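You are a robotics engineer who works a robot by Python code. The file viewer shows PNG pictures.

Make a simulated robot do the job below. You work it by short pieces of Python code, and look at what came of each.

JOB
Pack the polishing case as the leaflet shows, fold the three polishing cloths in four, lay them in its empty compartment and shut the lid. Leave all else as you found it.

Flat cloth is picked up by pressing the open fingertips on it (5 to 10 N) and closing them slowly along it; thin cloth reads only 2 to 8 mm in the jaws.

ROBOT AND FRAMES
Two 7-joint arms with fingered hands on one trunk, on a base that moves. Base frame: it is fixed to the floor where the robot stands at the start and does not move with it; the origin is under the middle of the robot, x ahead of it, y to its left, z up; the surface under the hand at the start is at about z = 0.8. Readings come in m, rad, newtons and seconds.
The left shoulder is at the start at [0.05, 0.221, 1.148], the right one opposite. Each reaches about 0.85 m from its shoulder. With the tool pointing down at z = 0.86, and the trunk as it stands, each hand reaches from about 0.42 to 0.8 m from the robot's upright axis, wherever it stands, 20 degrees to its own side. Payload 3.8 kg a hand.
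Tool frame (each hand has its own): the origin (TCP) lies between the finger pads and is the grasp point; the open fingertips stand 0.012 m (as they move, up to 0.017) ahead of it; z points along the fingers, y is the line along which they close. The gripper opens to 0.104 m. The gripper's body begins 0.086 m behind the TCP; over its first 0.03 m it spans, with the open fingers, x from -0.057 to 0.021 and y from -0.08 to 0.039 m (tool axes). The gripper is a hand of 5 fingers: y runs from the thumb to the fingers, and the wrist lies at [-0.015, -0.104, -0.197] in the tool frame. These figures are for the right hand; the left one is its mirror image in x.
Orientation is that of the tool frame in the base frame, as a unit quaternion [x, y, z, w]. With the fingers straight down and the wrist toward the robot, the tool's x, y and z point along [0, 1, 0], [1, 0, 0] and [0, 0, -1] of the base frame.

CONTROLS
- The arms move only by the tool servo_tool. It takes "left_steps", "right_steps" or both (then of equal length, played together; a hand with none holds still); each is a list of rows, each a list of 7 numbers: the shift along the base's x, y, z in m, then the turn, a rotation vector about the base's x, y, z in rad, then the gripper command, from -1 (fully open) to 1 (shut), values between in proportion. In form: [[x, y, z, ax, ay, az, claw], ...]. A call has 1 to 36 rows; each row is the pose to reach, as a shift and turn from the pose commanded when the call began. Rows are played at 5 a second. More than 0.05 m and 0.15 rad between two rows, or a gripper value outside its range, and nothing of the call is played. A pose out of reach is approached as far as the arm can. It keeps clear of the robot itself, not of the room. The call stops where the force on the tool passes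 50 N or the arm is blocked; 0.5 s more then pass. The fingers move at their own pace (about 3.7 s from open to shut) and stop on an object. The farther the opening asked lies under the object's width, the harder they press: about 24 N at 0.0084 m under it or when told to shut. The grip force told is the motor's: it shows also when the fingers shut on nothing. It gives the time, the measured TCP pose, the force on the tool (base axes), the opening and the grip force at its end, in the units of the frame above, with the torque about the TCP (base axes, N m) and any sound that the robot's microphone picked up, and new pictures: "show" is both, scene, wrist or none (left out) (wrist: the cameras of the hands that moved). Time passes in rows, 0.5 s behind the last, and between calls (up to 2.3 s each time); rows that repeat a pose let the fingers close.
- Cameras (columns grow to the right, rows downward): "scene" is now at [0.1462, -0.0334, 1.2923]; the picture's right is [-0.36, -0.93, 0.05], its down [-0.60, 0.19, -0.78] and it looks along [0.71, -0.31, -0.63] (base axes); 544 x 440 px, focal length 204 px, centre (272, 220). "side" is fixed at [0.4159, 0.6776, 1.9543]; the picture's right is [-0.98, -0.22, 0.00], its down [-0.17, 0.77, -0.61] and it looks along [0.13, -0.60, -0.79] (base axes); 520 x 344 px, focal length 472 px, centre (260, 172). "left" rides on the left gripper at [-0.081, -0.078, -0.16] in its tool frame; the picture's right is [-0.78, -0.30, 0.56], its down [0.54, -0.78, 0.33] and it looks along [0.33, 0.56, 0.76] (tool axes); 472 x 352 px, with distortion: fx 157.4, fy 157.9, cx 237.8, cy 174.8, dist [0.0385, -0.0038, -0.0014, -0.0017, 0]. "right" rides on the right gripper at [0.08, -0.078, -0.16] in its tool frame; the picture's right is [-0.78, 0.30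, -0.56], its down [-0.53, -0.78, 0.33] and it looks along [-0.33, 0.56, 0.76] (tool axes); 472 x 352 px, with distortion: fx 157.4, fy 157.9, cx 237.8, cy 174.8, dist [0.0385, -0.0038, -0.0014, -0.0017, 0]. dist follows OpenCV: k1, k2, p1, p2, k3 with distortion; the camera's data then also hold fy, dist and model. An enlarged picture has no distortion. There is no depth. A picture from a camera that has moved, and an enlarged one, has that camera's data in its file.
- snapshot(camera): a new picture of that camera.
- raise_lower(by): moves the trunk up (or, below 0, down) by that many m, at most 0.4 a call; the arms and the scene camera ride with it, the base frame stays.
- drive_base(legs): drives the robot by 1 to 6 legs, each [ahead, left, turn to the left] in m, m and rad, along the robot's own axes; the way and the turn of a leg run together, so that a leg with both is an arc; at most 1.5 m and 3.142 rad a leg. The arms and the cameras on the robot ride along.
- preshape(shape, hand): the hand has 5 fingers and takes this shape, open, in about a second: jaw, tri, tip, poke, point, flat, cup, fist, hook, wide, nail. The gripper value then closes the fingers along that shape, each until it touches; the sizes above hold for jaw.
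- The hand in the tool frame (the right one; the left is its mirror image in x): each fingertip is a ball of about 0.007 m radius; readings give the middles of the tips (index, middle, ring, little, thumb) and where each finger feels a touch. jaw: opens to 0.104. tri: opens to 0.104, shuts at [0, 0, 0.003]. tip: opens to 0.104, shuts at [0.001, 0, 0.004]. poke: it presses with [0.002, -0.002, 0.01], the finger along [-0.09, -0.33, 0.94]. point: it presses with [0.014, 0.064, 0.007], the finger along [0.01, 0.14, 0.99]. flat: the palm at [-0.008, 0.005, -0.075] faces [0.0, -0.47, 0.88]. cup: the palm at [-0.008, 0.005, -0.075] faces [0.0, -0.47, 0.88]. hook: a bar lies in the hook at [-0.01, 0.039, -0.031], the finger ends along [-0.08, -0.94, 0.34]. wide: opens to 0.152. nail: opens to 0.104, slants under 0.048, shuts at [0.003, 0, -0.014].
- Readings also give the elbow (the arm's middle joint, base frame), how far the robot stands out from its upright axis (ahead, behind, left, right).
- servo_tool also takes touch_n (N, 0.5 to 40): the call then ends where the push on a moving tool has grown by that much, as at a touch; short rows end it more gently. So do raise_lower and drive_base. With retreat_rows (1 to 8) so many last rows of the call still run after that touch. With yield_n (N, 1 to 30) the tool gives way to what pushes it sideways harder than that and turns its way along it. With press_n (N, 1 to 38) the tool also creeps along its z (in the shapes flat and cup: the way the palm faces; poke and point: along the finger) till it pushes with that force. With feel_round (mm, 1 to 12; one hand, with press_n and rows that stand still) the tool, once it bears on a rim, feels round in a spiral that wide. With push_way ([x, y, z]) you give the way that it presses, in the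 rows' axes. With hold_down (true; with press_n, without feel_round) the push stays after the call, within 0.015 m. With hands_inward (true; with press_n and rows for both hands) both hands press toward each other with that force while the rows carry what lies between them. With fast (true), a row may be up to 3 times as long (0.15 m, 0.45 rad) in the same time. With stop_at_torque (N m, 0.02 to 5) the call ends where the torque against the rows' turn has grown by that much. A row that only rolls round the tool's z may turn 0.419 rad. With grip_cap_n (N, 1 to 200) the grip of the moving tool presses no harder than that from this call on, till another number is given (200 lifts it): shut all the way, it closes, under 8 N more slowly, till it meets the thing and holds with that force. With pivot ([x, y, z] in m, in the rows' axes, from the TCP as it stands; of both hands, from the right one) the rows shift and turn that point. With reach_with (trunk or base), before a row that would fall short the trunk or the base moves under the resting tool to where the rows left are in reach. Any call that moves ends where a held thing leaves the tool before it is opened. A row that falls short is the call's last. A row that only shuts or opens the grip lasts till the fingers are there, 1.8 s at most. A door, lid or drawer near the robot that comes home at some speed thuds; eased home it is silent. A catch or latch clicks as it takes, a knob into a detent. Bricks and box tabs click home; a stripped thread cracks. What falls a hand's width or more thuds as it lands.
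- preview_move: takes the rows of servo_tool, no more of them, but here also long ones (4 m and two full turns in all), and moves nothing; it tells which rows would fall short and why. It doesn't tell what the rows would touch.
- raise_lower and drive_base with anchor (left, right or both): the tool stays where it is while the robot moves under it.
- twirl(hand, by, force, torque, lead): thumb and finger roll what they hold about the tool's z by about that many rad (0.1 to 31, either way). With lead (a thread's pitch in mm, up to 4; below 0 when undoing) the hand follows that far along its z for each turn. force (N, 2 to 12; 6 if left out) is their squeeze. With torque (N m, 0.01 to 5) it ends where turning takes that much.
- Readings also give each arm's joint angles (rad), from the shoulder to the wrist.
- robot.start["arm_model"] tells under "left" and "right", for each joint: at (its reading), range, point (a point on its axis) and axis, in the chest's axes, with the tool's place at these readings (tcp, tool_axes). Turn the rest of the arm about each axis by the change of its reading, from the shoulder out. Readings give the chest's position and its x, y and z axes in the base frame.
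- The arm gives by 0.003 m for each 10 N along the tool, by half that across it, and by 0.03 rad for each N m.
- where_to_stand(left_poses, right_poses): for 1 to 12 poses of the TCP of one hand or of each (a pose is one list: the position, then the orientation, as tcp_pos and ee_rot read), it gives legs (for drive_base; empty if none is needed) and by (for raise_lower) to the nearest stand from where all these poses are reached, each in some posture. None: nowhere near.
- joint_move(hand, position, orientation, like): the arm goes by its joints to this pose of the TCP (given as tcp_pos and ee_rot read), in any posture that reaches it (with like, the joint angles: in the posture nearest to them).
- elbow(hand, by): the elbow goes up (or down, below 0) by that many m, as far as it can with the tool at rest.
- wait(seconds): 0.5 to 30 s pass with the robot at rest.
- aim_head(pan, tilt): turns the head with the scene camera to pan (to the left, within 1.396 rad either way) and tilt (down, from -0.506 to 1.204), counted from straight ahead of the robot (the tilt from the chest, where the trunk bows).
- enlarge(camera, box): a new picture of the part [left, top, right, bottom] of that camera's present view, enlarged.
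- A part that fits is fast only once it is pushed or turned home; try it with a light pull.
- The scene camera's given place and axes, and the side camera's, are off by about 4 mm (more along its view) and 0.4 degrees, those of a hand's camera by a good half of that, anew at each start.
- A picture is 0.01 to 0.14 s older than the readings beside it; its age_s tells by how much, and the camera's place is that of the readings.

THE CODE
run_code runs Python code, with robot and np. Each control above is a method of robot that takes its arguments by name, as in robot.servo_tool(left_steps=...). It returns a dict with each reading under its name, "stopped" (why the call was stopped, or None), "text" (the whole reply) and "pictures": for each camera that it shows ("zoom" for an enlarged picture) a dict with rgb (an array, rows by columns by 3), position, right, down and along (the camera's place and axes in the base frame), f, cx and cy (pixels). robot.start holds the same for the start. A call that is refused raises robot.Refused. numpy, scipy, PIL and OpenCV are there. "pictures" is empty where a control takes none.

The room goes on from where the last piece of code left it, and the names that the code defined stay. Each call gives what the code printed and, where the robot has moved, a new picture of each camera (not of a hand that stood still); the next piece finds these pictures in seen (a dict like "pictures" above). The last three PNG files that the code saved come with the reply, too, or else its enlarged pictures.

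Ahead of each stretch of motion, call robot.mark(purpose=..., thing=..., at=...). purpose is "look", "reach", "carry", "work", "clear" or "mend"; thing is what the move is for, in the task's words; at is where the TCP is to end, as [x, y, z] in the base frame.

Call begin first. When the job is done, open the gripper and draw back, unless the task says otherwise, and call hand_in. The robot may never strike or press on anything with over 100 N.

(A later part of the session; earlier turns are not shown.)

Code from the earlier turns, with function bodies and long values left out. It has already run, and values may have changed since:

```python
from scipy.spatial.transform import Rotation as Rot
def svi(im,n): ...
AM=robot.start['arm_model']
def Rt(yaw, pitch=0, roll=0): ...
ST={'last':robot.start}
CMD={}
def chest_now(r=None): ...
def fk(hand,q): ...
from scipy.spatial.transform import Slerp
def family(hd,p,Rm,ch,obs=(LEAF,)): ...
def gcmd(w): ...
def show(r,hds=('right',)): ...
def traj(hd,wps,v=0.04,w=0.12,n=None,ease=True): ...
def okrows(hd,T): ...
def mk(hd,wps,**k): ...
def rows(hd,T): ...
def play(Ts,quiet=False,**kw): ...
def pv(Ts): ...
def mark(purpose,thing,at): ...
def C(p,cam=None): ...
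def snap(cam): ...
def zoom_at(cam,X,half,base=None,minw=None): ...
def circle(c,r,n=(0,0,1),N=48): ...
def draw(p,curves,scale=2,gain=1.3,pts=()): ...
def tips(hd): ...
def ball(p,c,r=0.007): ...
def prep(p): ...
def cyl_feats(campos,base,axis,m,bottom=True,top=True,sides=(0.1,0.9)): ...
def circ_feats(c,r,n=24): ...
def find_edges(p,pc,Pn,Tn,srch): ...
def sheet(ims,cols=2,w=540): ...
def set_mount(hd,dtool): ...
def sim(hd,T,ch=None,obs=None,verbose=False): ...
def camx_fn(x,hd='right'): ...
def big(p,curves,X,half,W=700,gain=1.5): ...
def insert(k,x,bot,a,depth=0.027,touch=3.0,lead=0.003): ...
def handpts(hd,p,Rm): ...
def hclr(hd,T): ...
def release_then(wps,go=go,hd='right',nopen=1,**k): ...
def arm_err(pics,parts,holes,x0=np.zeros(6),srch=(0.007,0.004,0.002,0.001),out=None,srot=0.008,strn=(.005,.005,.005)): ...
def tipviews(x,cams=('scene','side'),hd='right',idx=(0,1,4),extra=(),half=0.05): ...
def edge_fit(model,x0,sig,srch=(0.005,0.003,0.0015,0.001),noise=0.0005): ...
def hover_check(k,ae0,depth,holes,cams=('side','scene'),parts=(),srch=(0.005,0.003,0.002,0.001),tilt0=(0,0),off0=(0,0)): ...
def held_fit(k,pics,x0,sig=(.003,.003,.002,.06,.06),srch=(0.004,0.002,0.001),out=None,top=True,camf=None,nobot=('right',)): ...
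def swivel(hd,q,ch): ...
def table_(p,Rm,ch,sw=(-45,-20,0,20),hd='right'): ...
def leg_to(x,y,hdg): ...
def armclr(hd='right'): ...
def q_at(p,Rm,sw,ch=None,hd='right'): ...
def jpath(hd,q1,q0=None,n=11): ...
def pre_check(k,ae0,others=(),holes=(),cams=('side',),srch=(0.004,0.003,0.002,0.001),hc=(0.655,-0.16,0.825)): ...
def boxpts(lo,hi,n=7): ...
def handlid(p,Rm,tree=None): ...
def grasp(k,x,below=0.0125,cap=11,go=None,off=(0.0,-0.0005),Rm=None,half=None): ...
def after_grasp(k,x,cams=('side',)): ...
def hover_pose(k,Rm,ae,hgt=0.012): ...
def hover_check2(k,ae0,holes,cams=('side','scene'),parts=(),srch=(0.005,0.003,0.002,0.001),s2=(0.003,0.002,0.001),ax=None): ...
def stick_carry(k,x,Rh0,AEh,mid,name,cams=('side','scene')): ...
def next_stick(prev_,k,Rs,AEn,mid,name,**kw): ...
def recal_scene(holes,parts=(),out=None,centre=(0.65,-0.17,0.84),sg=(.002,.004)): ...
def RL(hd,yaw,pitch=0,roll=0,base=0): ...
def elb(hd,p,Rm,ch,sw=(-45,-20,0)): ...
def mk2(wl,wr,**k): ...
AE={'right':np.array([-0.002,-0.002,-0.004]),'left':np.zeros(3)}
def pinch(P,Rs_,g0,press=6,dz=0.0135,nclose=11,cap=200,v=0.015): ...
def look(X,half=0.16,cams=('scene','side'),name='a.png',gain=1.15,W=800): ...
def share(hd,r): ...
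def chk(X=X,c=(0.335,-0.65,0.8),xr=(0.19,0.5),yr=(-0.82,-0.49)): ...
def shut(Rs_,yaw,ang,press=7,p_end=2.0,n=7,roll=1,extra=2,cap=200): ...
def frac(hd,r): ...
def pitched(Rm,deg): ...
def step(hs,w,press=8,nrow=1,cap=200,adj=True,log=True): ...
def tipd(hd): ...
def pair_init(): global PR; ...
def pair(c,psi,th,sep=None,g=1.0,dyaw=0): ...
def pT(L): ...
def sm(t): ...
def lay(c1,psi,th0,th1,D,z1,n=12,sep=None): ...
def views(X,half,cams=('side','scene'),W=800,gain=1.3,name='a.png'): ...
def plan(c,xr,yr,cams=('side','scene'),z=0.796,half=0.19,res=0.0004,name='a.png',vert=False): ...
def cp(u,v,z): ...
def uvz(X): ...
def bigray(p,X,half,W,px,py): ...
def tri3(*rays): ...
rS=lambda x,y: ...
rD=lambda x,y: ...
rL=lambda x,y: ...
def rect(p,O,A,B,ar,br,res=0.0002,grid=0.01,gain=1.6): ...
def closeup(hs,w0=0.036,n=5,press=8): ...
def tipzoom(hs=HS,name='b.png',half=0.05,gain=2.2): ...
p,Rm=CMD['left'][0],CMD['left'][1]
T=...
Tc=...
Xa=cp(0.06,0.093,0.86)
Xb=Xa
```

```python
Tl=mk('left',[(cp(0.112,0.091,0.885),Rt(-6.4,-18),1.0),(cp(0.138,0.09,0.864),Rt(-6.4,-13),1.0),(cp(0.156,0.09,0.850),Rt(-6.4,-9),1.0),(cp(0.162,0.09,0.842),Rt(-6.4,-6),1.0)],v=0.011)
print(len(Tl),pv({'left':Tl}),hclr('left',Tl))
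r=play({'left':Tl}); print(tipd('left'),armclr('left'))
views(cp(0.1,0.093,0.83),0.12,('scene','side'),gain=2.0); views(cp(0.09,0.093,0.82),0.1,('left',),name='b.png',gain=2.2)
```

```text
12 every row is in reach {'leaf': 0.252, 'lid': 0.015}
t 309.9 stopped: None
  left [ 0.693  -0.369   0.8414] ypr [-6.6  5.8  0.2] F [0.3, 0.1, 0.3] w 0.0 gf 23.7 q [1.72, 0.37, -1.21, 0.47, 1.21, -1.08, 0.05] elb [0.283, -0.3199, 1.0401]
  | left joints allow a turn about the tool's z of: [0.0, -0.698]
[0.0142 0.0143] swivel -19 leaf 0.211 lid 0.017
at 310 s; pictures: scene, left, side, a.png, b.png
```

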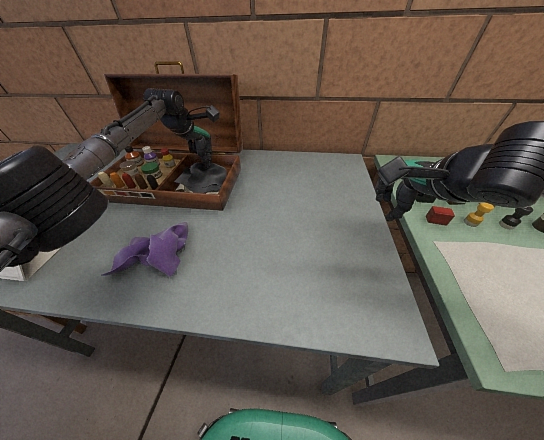

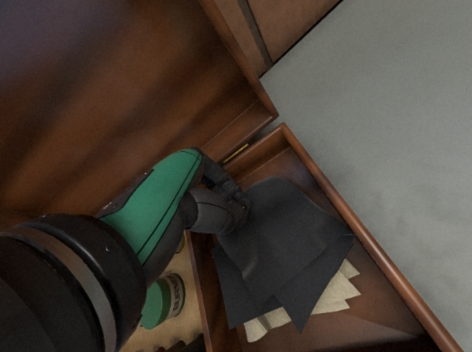

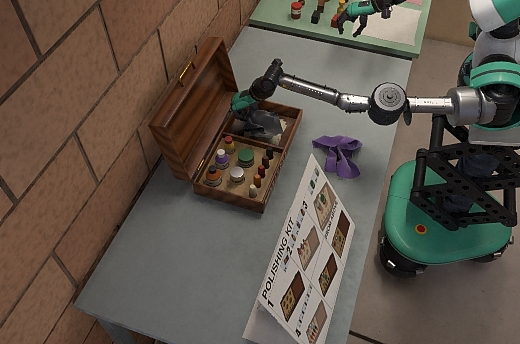

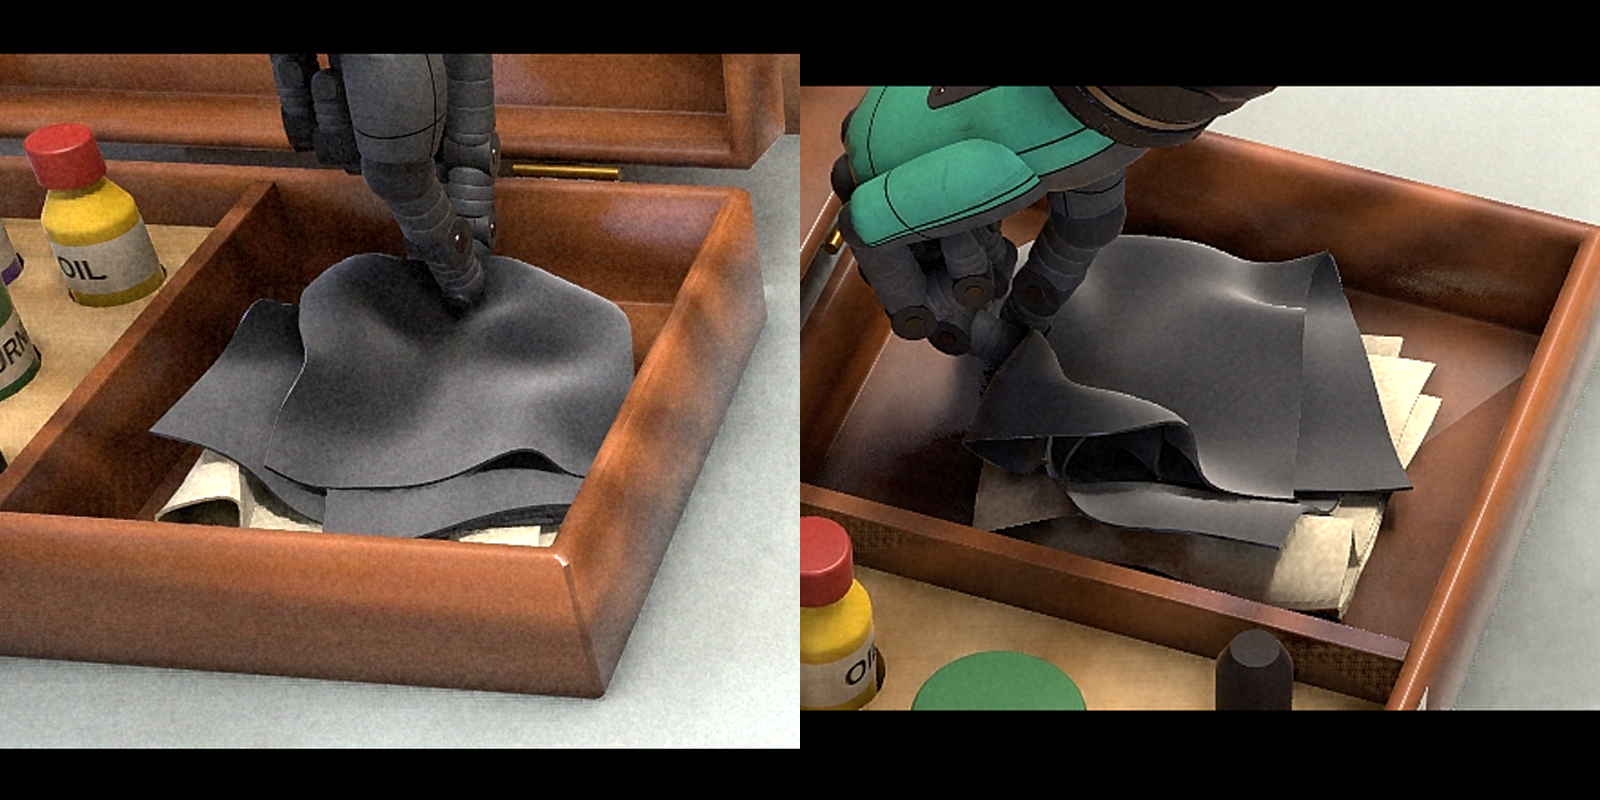

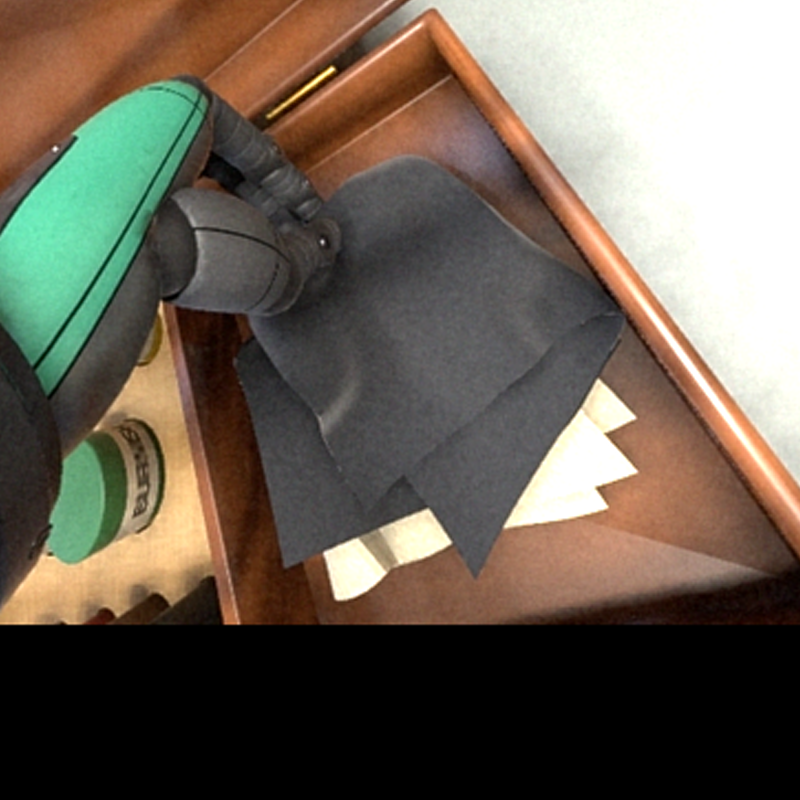

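```python
T=mk('left',[(cp(0.145,0.09,0.89),Rt(-6.4,-3),1.0),(cp(0.10,0.085,0.96),Rt(-6.4,0),1.0),(cp(0.05,0.06,1.035),Rt(-6.4,8),1.0),(np.array([0.50,-0.48,1.075]),Rt(-8,12),1.0),(np.array([0.46,-0.57,1.08]),Rt(-10,12),1.0)],v=0.028)
print(len(T),pv({'left':T}),hclr('left',T))
mark('mend','grey polishing cloth',T[-1][0])
r=play({'left':T}); print(tipd('left'),armclr('left'))
views((0.46,-0.57,0.99),0.14,('scene','side'),gain=2.0); views((0.46,-0.57,0.97),0.11,('left','right'),name='b.png',gain=2.0)
```

```text
20 every row is in reach {'leaf': 0.233, 'lid': 0.019}
t 314.2 stopped: None
  left [ 0.4607 -0.5707  1.0801] ypr [ -9.7 -12.1   0.1] F [0.6, -0.1, -0.2] w 0.0 gf 24.0 q [2.0, 0.65, -1.19, 1.9, 1.08, -1.61, 1.06] elb [0.2502, -0.2408, 1.115]
  | left joints allow a turn about the tool's z of: [2.443, -2.269]
[0.0142 0.0143] swivel -8 leaf 0.189 lid 0.315
at 316 s; pictures: scene, left, side, a.png, b.png
```

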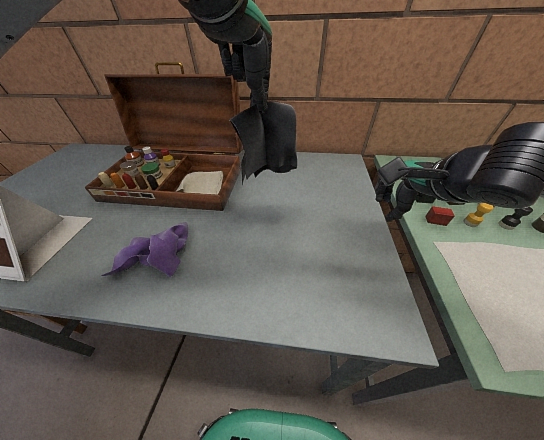

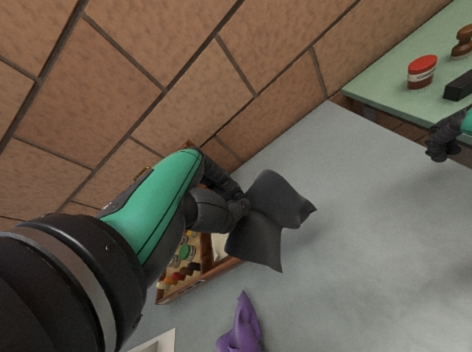

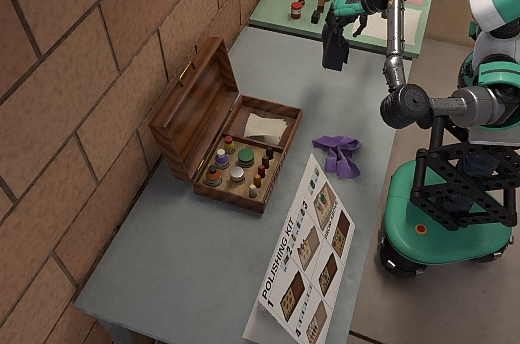

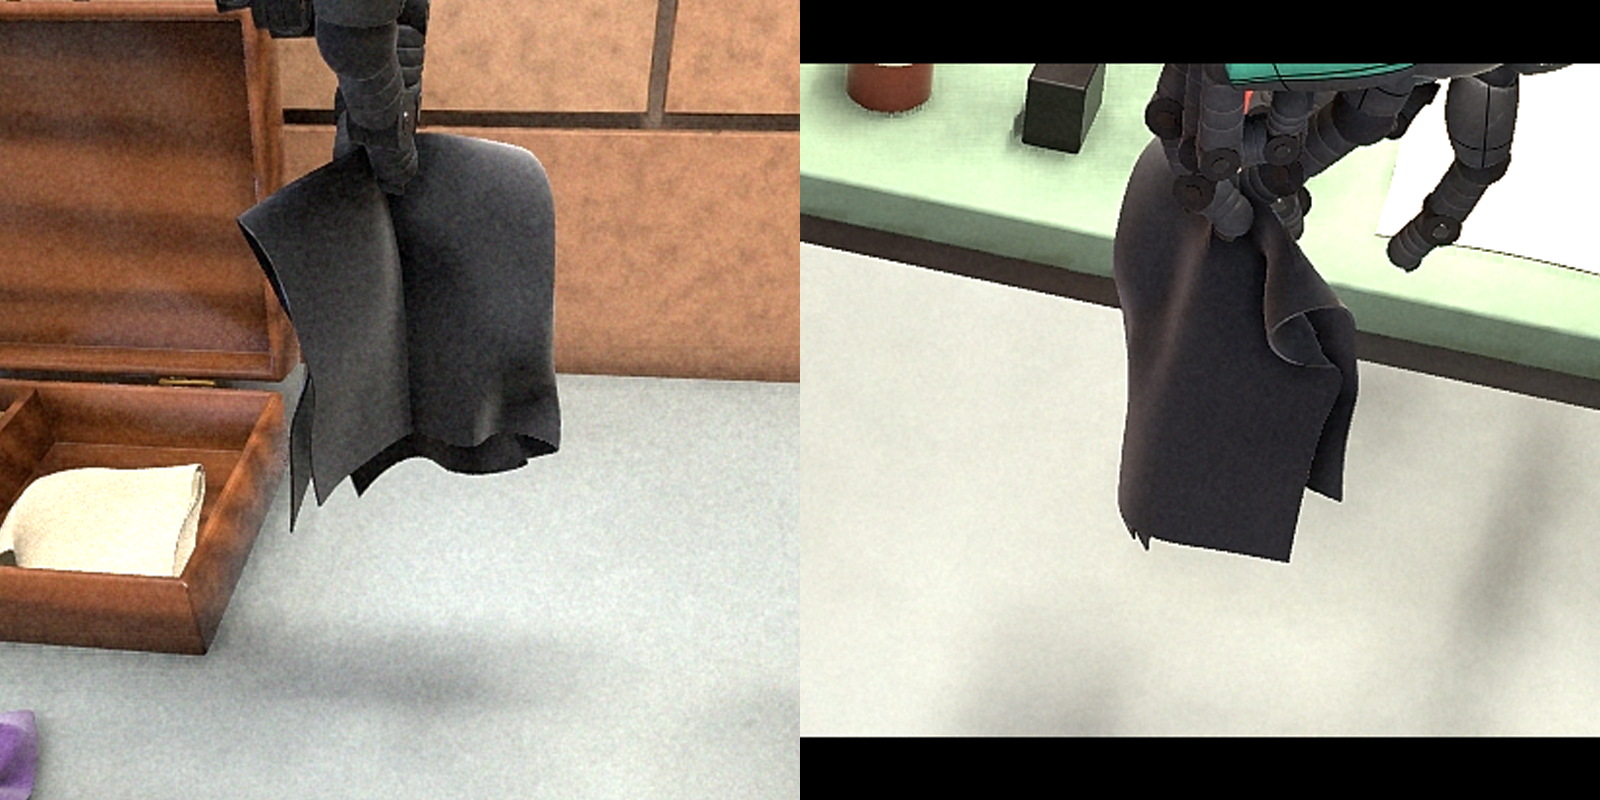

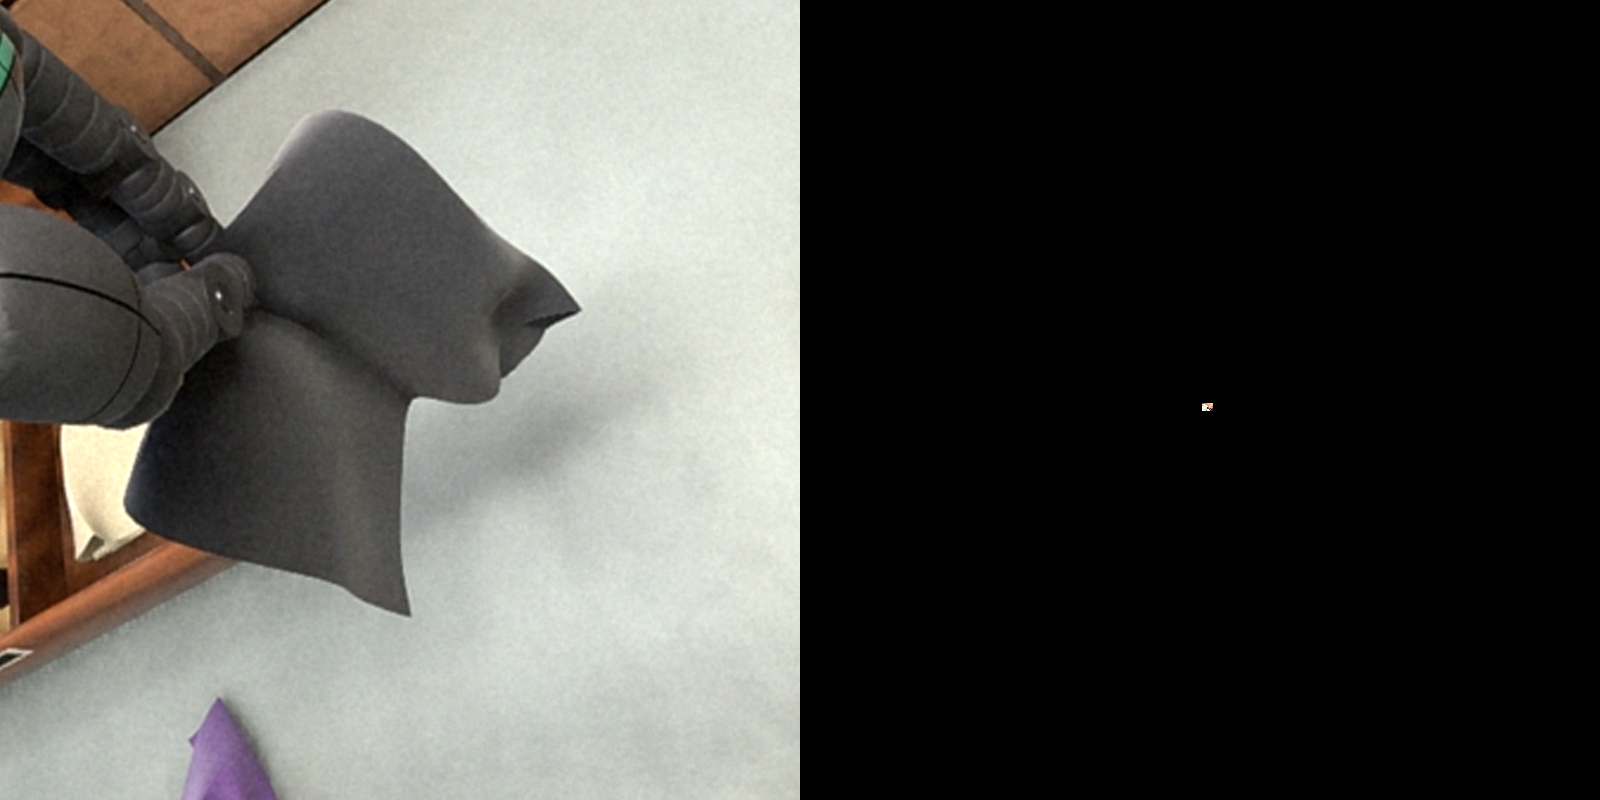

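```python
LV={}
def views(X,half,cams=('side','scene'),W=800,gain=1.3,name='a.png',gam=None):
    X=np.array(X,float); ims=[]
    for i,c in enumerate(cams):
        z=zoom_at(c,X,half); LV[name[0],i]=(z,X,half,W)
        if gam: z={**z,'rgb':255*(z['rgb']/255.)**gam}
        ims.append(big(z,[],X,half,W,float(gain)))
    svi(np.hstack(ims),name)
def RY(name,x,y):
    i=int(x//800); z,X,half,W=LV[name,i]; return bigray(z,X,half,W,x-800*i,y)
def TR(*pts):
    x,e=tri3(*[RY(*p) for p in pts]); return x.round(4),round(e,4)
views((0.465,-0.565,1.0),0.085,('scene','side'),gain=1.5,gam=0.65)
views((0.465,-0.565,0.97),0.07,('left','side'),name='b.png',gain=1.5,gam=0.65)
print(np.array(AM['left']['range']),np.array(AM['right']['range']))
```

```text
[[-1.1519  2.9671]
 [-0.4014  2.5656]
 [-2.5656  2.5656]
 [ 0.0349  2.5133]
 [-2.8623  2.8623]
 [-2.0071  2.0071]
 [-3.002   3.002 ]] [[-1.1519  2.9671]
 [-0.4014  2.5656]
 [-2.5656  2.5656]
 [ 0.0349  2.5133]
 [-2.8623  2.8623]
 [-2.0071  2.0071]
 [-3.002   3.002 ]]
at 316 s; pictures: a.png, b.png
```

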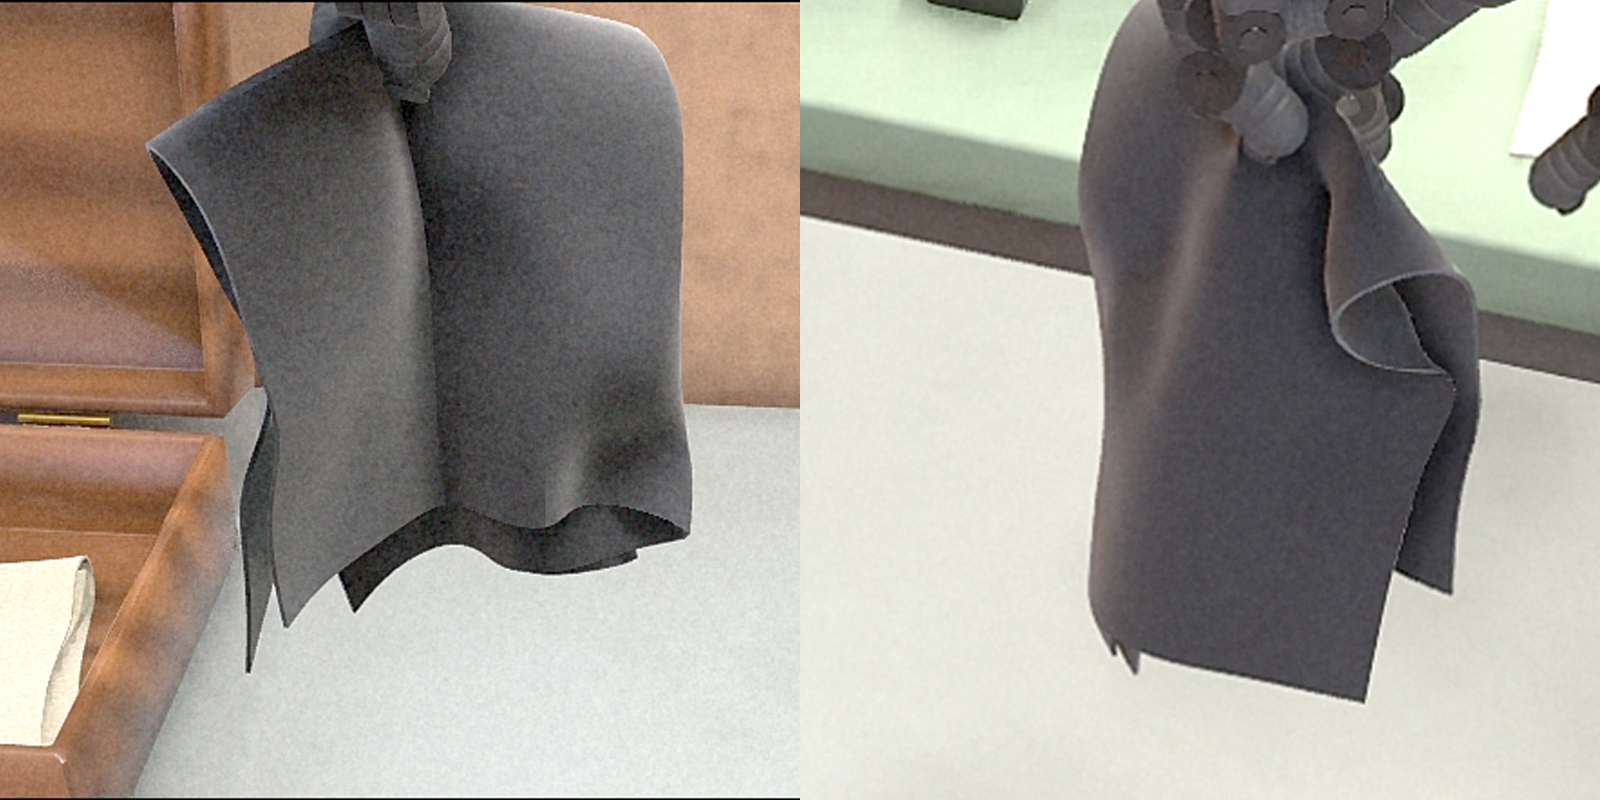

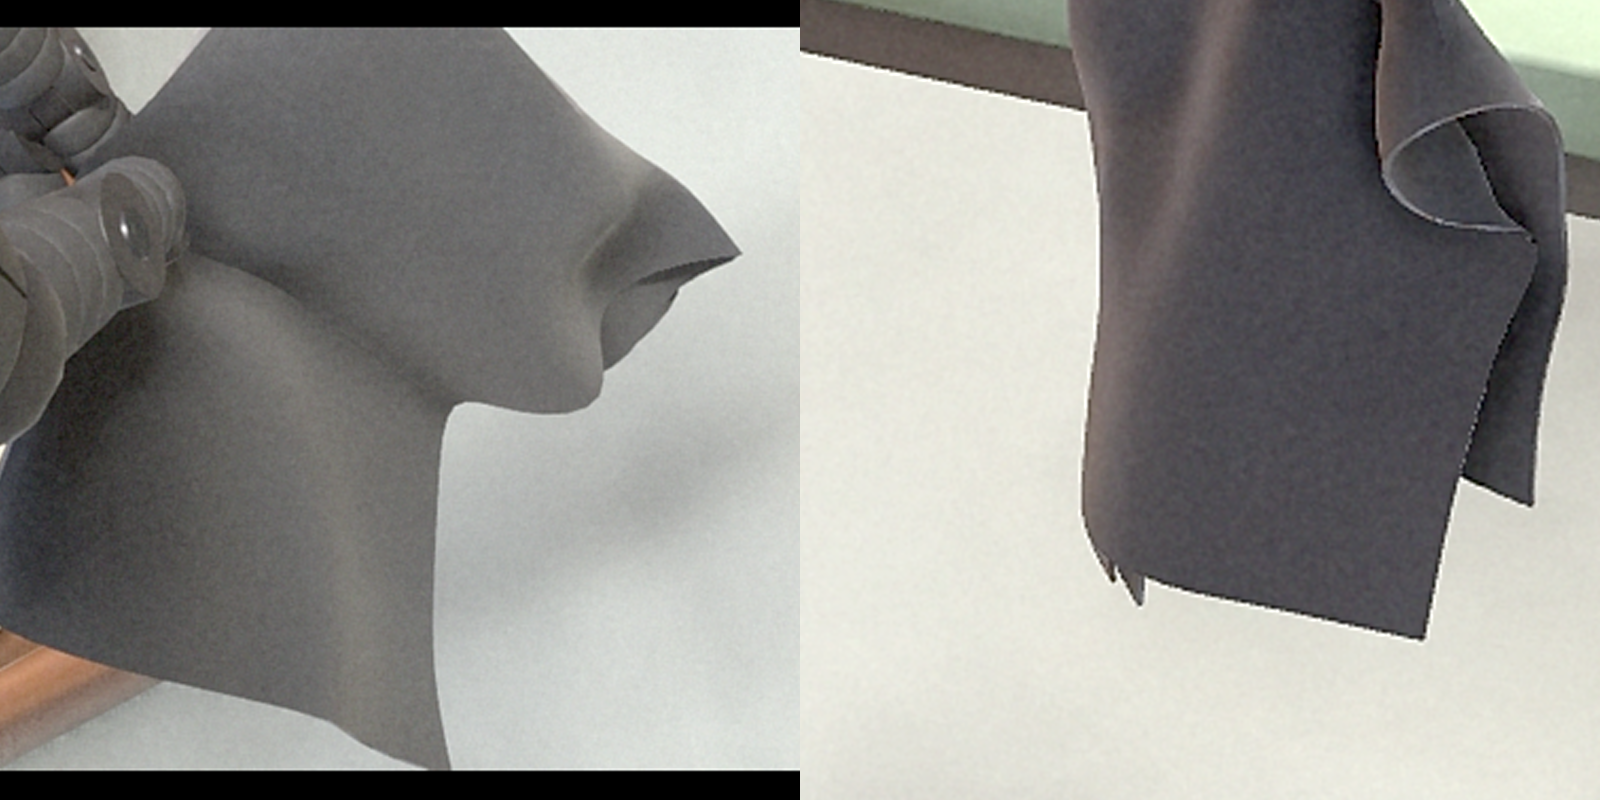

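```python
for nm,pts in (('outer far',(('a',248,672),('a',1364,702))),('outer near',(('a',287,627),('a',1452,594))),('inner',(('a',356,611),('a',1136,673))),('inner b',(('a',356,611),('a',1114,656))),('crease end near',(('a',689,536),('b',741,253))),('fold end',(('a',148,148),('a',1335,322)))):
    print(nm,*TR(*pts))
print(tips('left')[[0,1,4]]+AE['left'])
```

```text
outer far [ 0.4183 -0.5279  0.9546] 0.0005
outer near [ 0.4036 -0.5412  0.977 ] 0.0007
inner [ 0.47   -0.5484  0.9366] 0.0007
inner b [ 0.4742 -0.5495  0.9366] 0.002
crease end near [ 0.4485 -0.6341  0.9718] 0.0003
fold end [ 0.439  -0.5183  1.0642] 0.0037
[[ 0.4729 -0.5727  1.0748]
 [ 0.461  -0.5595  1.0764]
 [ 0.4588 -0.5736  1.0759]]
at 316 s; pictures: none, as the robot has not moved
```

```python
def Rh(hd,az,down=0,tw=0):
    a,d=np.radians([az,down]); z=np.array([np.cos(a)*np.cos(d),np.sin(a)*np.cos(d),-np.sin(d)]); up=np.array([np.cos(a)*np.sin(d),np.sin(a)*np.sin(d),np.cos(d)])
    x=up if hd=='right' else -up
    return Rot.from_rotvec(z*np.radians(tw)).as_matrix()@np.c_[x,np.cross(z,x),z]
Rr=Rh('right',44,10); Cn=np.array([0.423,-0.60,0.965]); pre=Cn-Rr[:,2]*0.07
Ts=mk2([(np.array([0.48,-0.58,1.08]),Rt(55,12),1.0)],[(np.array([0.39,-0.74,0.95]),Slerp([0,1],Rot.from_matrix([CMD['right'][1],Rr]))(0.55).as_matrix(),gcmd(0.036)),(pre,Rr,gcmd(0.036))])
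print(len(Ts['left']),robot.preview_move(**{hd+'_steps':rows(hd,T) for hd,T in Ts.items()})['text'].split('time_s')[0][:700])
ch=chest_now()
print(elb('right',pre,Rr,ch,(-45,-25,-10,10))); print(elb('right',Cn,Rr,ch,(-45,-25,-10,10))); print(elb('left',np.array([0.48,-0.58,1.08]),Rt(55,12),ch,(-25,-10,10)))
```

```text
16 right hand would fall short: row 9, 10, 11, 12, 13, 14, 15, 16 (row 9: joint 4 at its end (1 is at the shoulder); short by 0.009 m and 0.07 rad; the last pose is in reach with the trunk moved by 0.05 m; with reach_with the robot looks for a place from which the rows are in reach)
left fingertips at the last pose, as now bent (base frame): [[0.488, -0.571, 1.078], [0.472, -0.576, 1.08], [0.45, -0.581, 1.144], [0.439, -0.576, 1.149], [0.483, -0.583, 1.079]]
right fingertips at the last pose, as now bent (base frame): [[0.395, -0.662, 0.984], [0.392, -0.664, 0.967], [0.326, -0.683, 0.962], [0.319, -0.689, 0.953], [0.358, -0.628, 0.976]]
none
-45: m0.20 e[0.11, -0.94, 0.85] | -25: m0.20 e[0.15, -0.98, 0.92] | -10: m0.02 e[0.18, -0.99, 0.98] | 10 -
-25 - | -10 - | 10 -
at 316 s; pictures: scene, side
```

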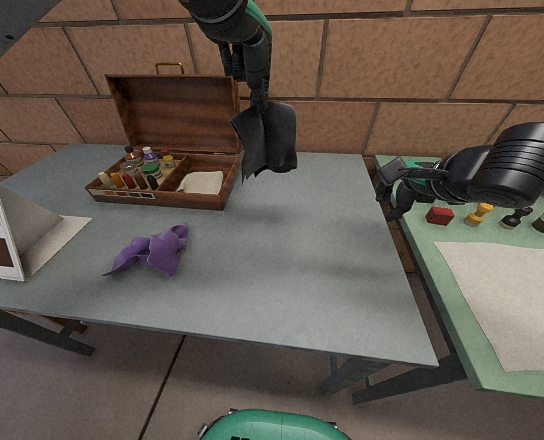

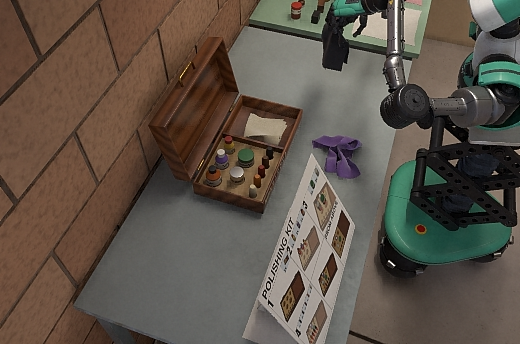

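```python
def feas(hd,p,Rm,ch=None,lo=-30,hi=40):
    ch=ch or chest_now(); F=[f for f in family(hd,np.array(p,float),Rm,ch) if f[2][1]<1.8]
    if not F: return 'none'
    s=np.array([swivel(hd,f[2],ch) for f in F]); m=np.array([f[0] for f in F]); k=(s>lo)&(s<hi)
    if not k.any(): return 'sw %.0f..%.0f only'%(s.min(),s.max())
    i=np.where(k)[0][m[k].argmax()]; return 'm%.2f at sw %.0f (%.0f..%.0f) q%s'%(m[i],s[i],s.min(),s.max(),F[i][2].round(1).tolist())
for P_,yl,pl in (((0.48,-0.58,1.08),55,12),((0.52,-0.54,1.08),50,20),((0.53,-0.52,1.08),45,25),((0.54,-0.56,1.08),40,30)):
    d=yl+10; off=Rot.from_euler('z',d,degrees=True).apply([-0.042,0.043,-0.115]); Cn=np.array(P_)+off
    print(P_,yl,'L',feas('left',P_,Rt(yl,pl),lo=-60,hi=80))
    for az in(d-21,d-6):
        Rr=Rh('right',az,10); print('   R az',az,feas('right',Cn-Rr[:,2]*0.05,Rr))
```

```text
(0.48, -0.58, 1.08) 55 L m0.25 at sw 60 (36..85) q[2.7, -0.0, -2.2, 1.3, 1.8, -1.7, 1.9]
   R az 44 m0.02 at sw -28 (-119..-10) q[1.1, 0.8, -1.2, 2.5, -0.3, -1.4, 2.7]
   R az 59 m0.06 at sw -13 (-113..37) q[1.3, 1.0, -1.3, 2.5, -0.1, -0.9, 2.8]
(0.52, -0.54, 1.08) 50 L m0.30 at sw 52 (29..76) q[2.6, 0.1, -2.2, 1.3, 1.6, -1.7, 1.9]
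   R az 39 m0.25 at sw -30 (-114..-10) q[1.2, 0.5, -1.3, 2.3, -0.3, -1.6, 2.7]
   R az 54 m0.22 at sw -24 (-113..-7) q[1.2, 0.7, -1.2, 2.3, -0.1, -1.1, 2.7]
(0.53, -0.52, 1.08) 45 L sw -81..-81 only
   R az 34 m0.21 at sw -27 (-105..-16) q[1.3, 0.3, -1.4, 2.1, -0.3, -1.7, 2.8]
   R az 49 m0.27 at sw -25 (-107..-10) q[1.2, 0.6, -1.3, 2.2, -0.2, -1.3, 2.7]
(0.54, -0.56, 1.08) 40 L m0.35 at sw 49 (-82..80) q[2.6, 0.1, -2.2, 1.4, 1.3, -1.7, 1.9]
   R az 29 m0.22 at sw -28 (-105..-12) q[1.3, 0.4, -1.4, 2.2, -0.4, -1.8, 2.8]
   R az 44 m0.26 at sw -26 (-107..74) q[1.2, 0.6, -1.3, 2.3, -0.2, -1.4, 2.7]
at 316 s; pictures: none, as the robot has not moved
```

```python
Cn=np.array([0.453,-0.618,0.987])
for yaw,pit,ro in((-11,0,70),(-11,0,55),(-11,15,60),(0,10,60),(10,0,70)):
    Rr=Rt(yaw,pit,ro); print(yaw,pit,ro,Rr[:,2].round(2),feas('right',Cn,Rr),'|',feas('right',Cn-Rr[:,2]*0.05,Rr))
for yaw,pit,ro in((-5,20,30),(-5,30,10),(-5,10,45)):
    print(feas('right',(0.48,-0.66,1.12),Rt(yaw,pit,ro)),'|',feas('right',(0.48,-0.66,1.17),Rt(yaw,pit,ro)))
for ro in(45,60,75): print('L',ro,feas('left',(0.47,-0.58,0.98),Rt(-5,0,-ro)),'|',feas('left',(0.47,-0.52,0.92),Rt(-5,0,-ro)))
```

```text
-11 0 70 [ 0.18  0.92 -0.34] m0.41 at sw 6 (-107..17) q[1.9, 1.0, -1.8, 2.1, 0.5, -0.4, 2.5] | m0.37 at sw 8 (-112..19) q[2.1, 1.1, -1.9, 2.1, 0.7, -0.3, 2.3]
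-11 0 55 [ 0.16  0.8  -0.57] m0.43 at sw -7 (-105..41) q[1.7, 0.9, -1.3, 2.1, 1.0, -0.8, 1.9] | m0.40 at sw -9 (-109..41) q[1.7, 1.0, -1.2, 2.1, 1.1, -0.8, 1.7]
-11 15 60 [ 0.29  0.83 -0.48] m0.35 at sw -1 (-110..24) q[1.8, 1.0, -1.6, 2.2, 0.4, -0.6, 2.3] | m0.28 at sw 0 (-109..25) q[1.9, 1.1, -1.6, 2.2, 0.5, -0.5, 2.1]
0 10 60 [ 0.09  0.87 -0.49] m0.49 at sw 18 (-111..23) q[2.2, 0.9, -2.1, 2.0, 0.4, -0.2, 2.5] | m0.47 at sw 14 (-115..23) q[2.3, 1.0, -2.0, 2.0, 1.4, -0.1, 1.4]
10 0 70 [-0.16  0.93 -0.34] m0.69 at sw -28 (-111..43) q[1.2, 0.8, -0.9, 1.8, 1.7, -0.7, 0.9] | m0.74 at sw -19 (-118..39) q[1.4, 0.9, -1.0, 1.8, 2.0, -0.6, 0.7]
m0.60 at sw -14 (-102..43) q[1.9, 0.7, -1.1, 1.9, 1.1, -1.2, 1.3] | m0.70 at sw -19 (-102..40) q[1.9, 0.7, -1.0, 1.8, 1.1, -1.3, 1.2]
m0.55 at sw -5 (-87..50) q[2.0, 0.6, -1.2, 2.0, 0.8, -1.4, 1.3] | m0.66 at sw 7 (-85..46) q[2.3, 0.6, -1.4, 1.9, 1.0, -1.3, 1.3]
m0.66 at sw -16 (-110..44) q[1.8, 0.8, -1.1, 1.8, 1.3, -1.0, 1.3] | m0.76 at sw -20 (-109..38) q[1.9, 0.7, -1.0, 1.7, 1.4, -1.1, 1.3]
L 45 m0.53 at sw -27 (-112..38) q[1.3, 0.9, -0.8, 2.0, 1.2, -1.1, 1.2] | m0.51 at sw -27 (-119..28) q[1.0, 1.0, -0.6, 2.0, 1.3, -1.0, 1.0]
L 60 m0.52 at sw -29 (-116..34) q[1.1, 0.9, -0.7, 2.0, 1.3, -0.8, 1.2] | m0.54 at sw -27 (-121..25) q[0.8, 1.0, -0.5, 2.0, 1.5, -0.7, 0.9]
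L 75 m0.53 at sw -29 (-118..9) q[0.9, 0.9, -0.6, 2.0, 1.5, -0.6, 1.1] | m0.60 at sw -29 (-123..27) q[0.6, 1.0, -0.4, 1.9, 1.8, -0.6, 0.7]
at 316 s; pictures: none, as the robot has not moved
```

```python
Rr=Rt(-8,0,58); g3=gcmd(0.03); pre=Cn-AE['right']-Rr[:,2]*0.05
T=mk('right',[(pre-Rr[:,2]*0.05+[0,0,-0.03],Rt(-6,3,45),g3),(pre,Rr,g3)])
print(len(T),pv({'right':T}))
mark('mend','grey polishing cloth',Cn)
r=play({'right':T}); print(armclr('right'),tips('right')[[0,1,4]]+AE['right'])
views((0.46,-0.62,0.99),0.075,('scene','right'),gain=1.5,gam=0.65)
views((0.46,-0.62,0.99),0.075,('left','side'),name='b.png',gain=1.5,gam=0.65)
```

```text
12 every row is in reach
t 318.8 stopped: None
  right [ 0.4487 -0.6574  1.0172] ypr [-8.3  0.1 58. ] F [-1.5, 0.0, -0.1] w 0.0319 gf 0.0 q [1.52, 0.98, -1.09, 2.07, 1.19, -0.76, 1.58] elb [0.1159, -1.0579, 1.0192]
  | right joints allow a turn about the tool's z of: [2.618, -0.524]
swivel -14 leaf 0.603 lid 0.380 [[ 0.4696 -0.6558  1.0182]
 [ 0.4687 -0.6634  1.0043]
 [ 0.4243 -0.6538  1.0113]]
at 320 s; pictures: scene, right, side, a.png, b.png
```

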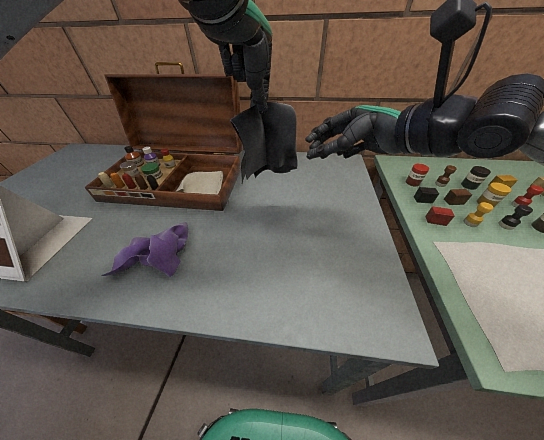

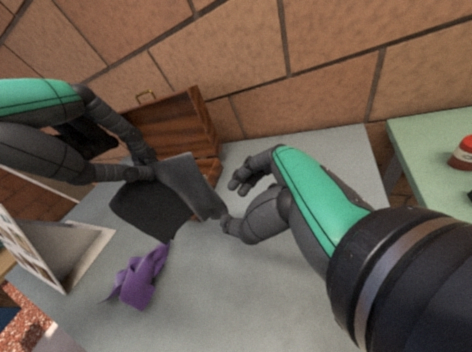

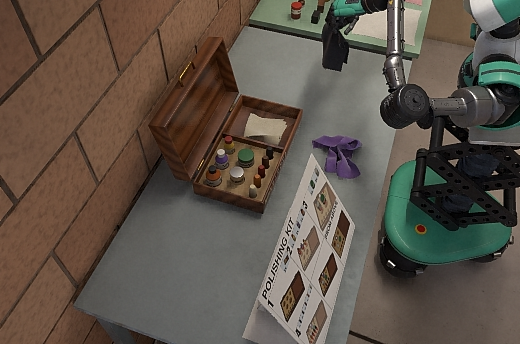

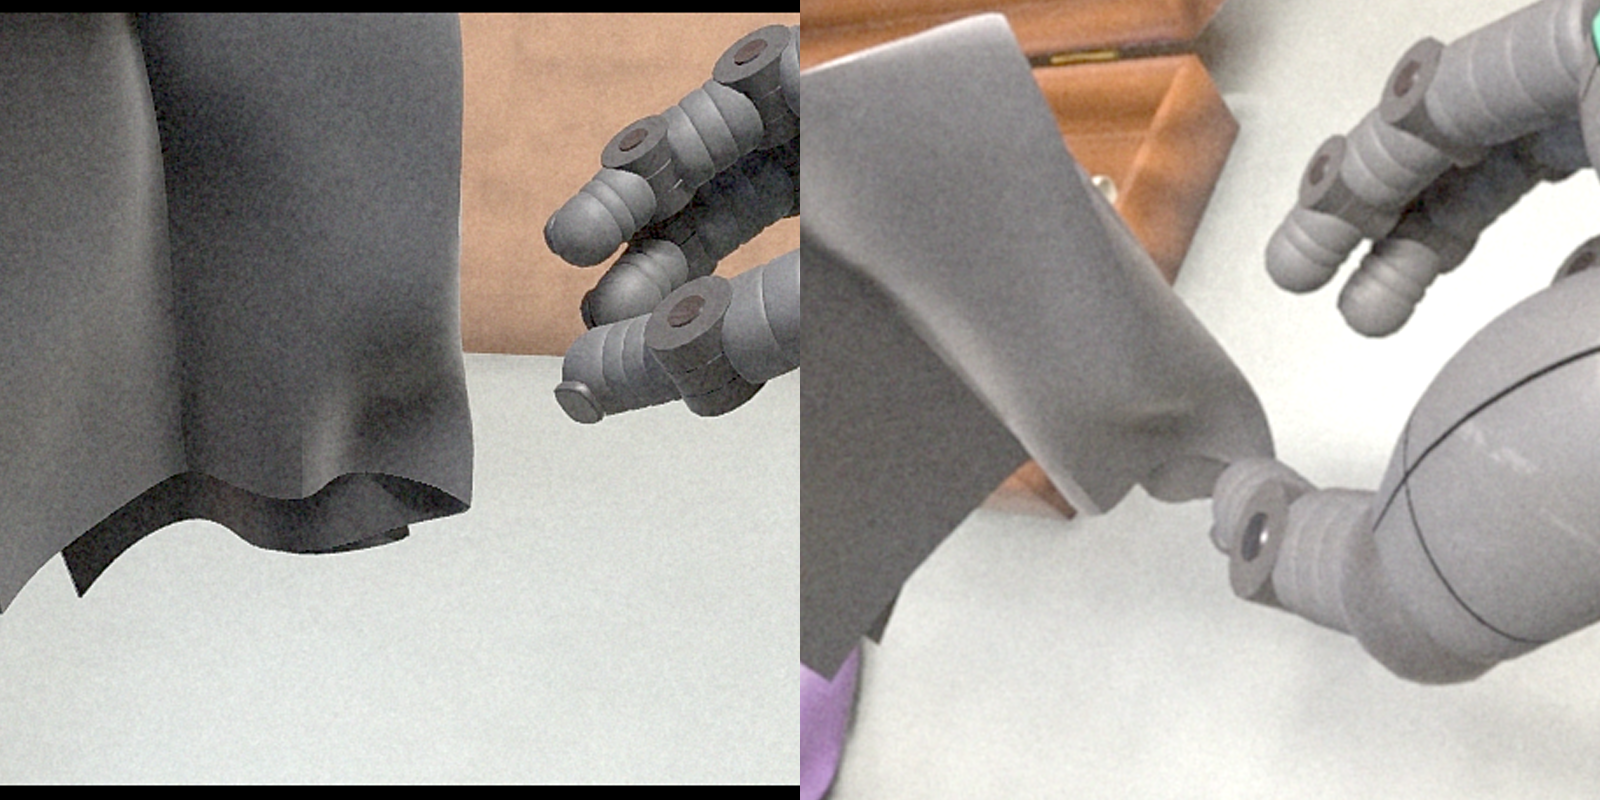

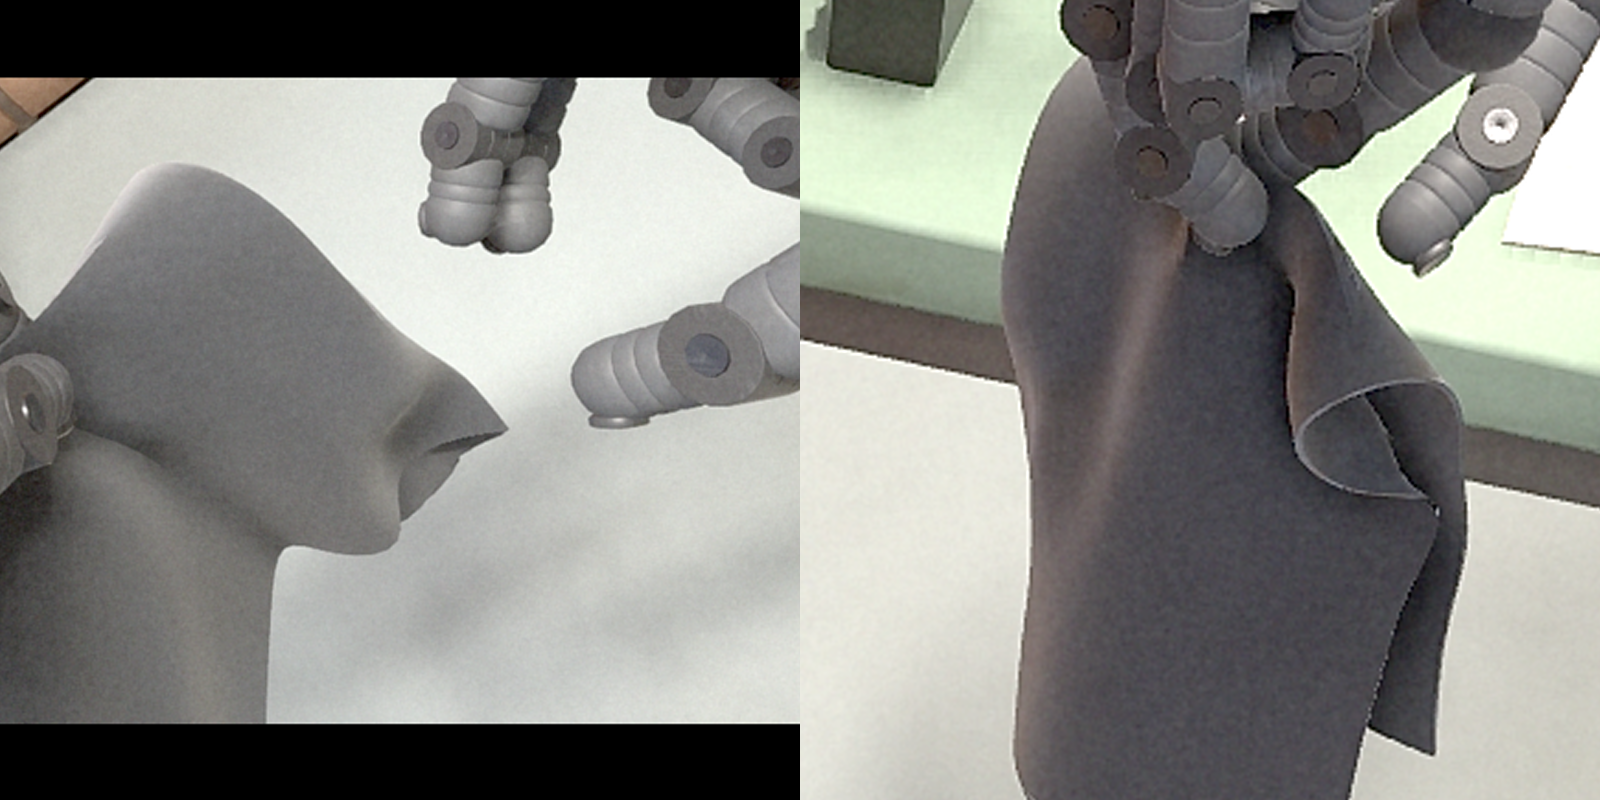

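```python
tg=np.array([0.456,-0.619,0.987])-AE['right']; p0=CMD['right'][0]
T=[(p0+(tg-p0)*t,Rr,g3) for t in(0.2,0.5,0.8,0.95,1)]+[(tg,Rr,g) for g in(gcmd(0.018),gcmd(0.006),1,1,1)]
r=play({'right':T},grip_cap_n=10); print(tipd('right'),np.array(r['right_fingertips'])[[0,1,4]])
views((0.46,-0.62,0.99),0.075,('scene','right'),gain=1.5,gam=0.65)
```

```text
t 324.1 stopped: None
  right [ 0.4586 -0.6173  0.9905] ypr [-8.2  0.1 57.8] F [-1.4, -0.2, -0.3] w 0.0043 gf 9.6 q [1.48, 0.85, -1.13, 2.04, 1.01, -0.77, 1.68] elb [0.143, -1.0338, 1.001]
  | right joints allow a turn about the tool's z of: [2.618, -0.524]
[0.0167 0.0172] [[ 0.0078  0.0074  0.0031]
 [-0.0084  0.0069  0.0036]
 [ 0.0006 -0.0076  0.0018]]
at 324 s; pictures: scene, right, side, a.png
```

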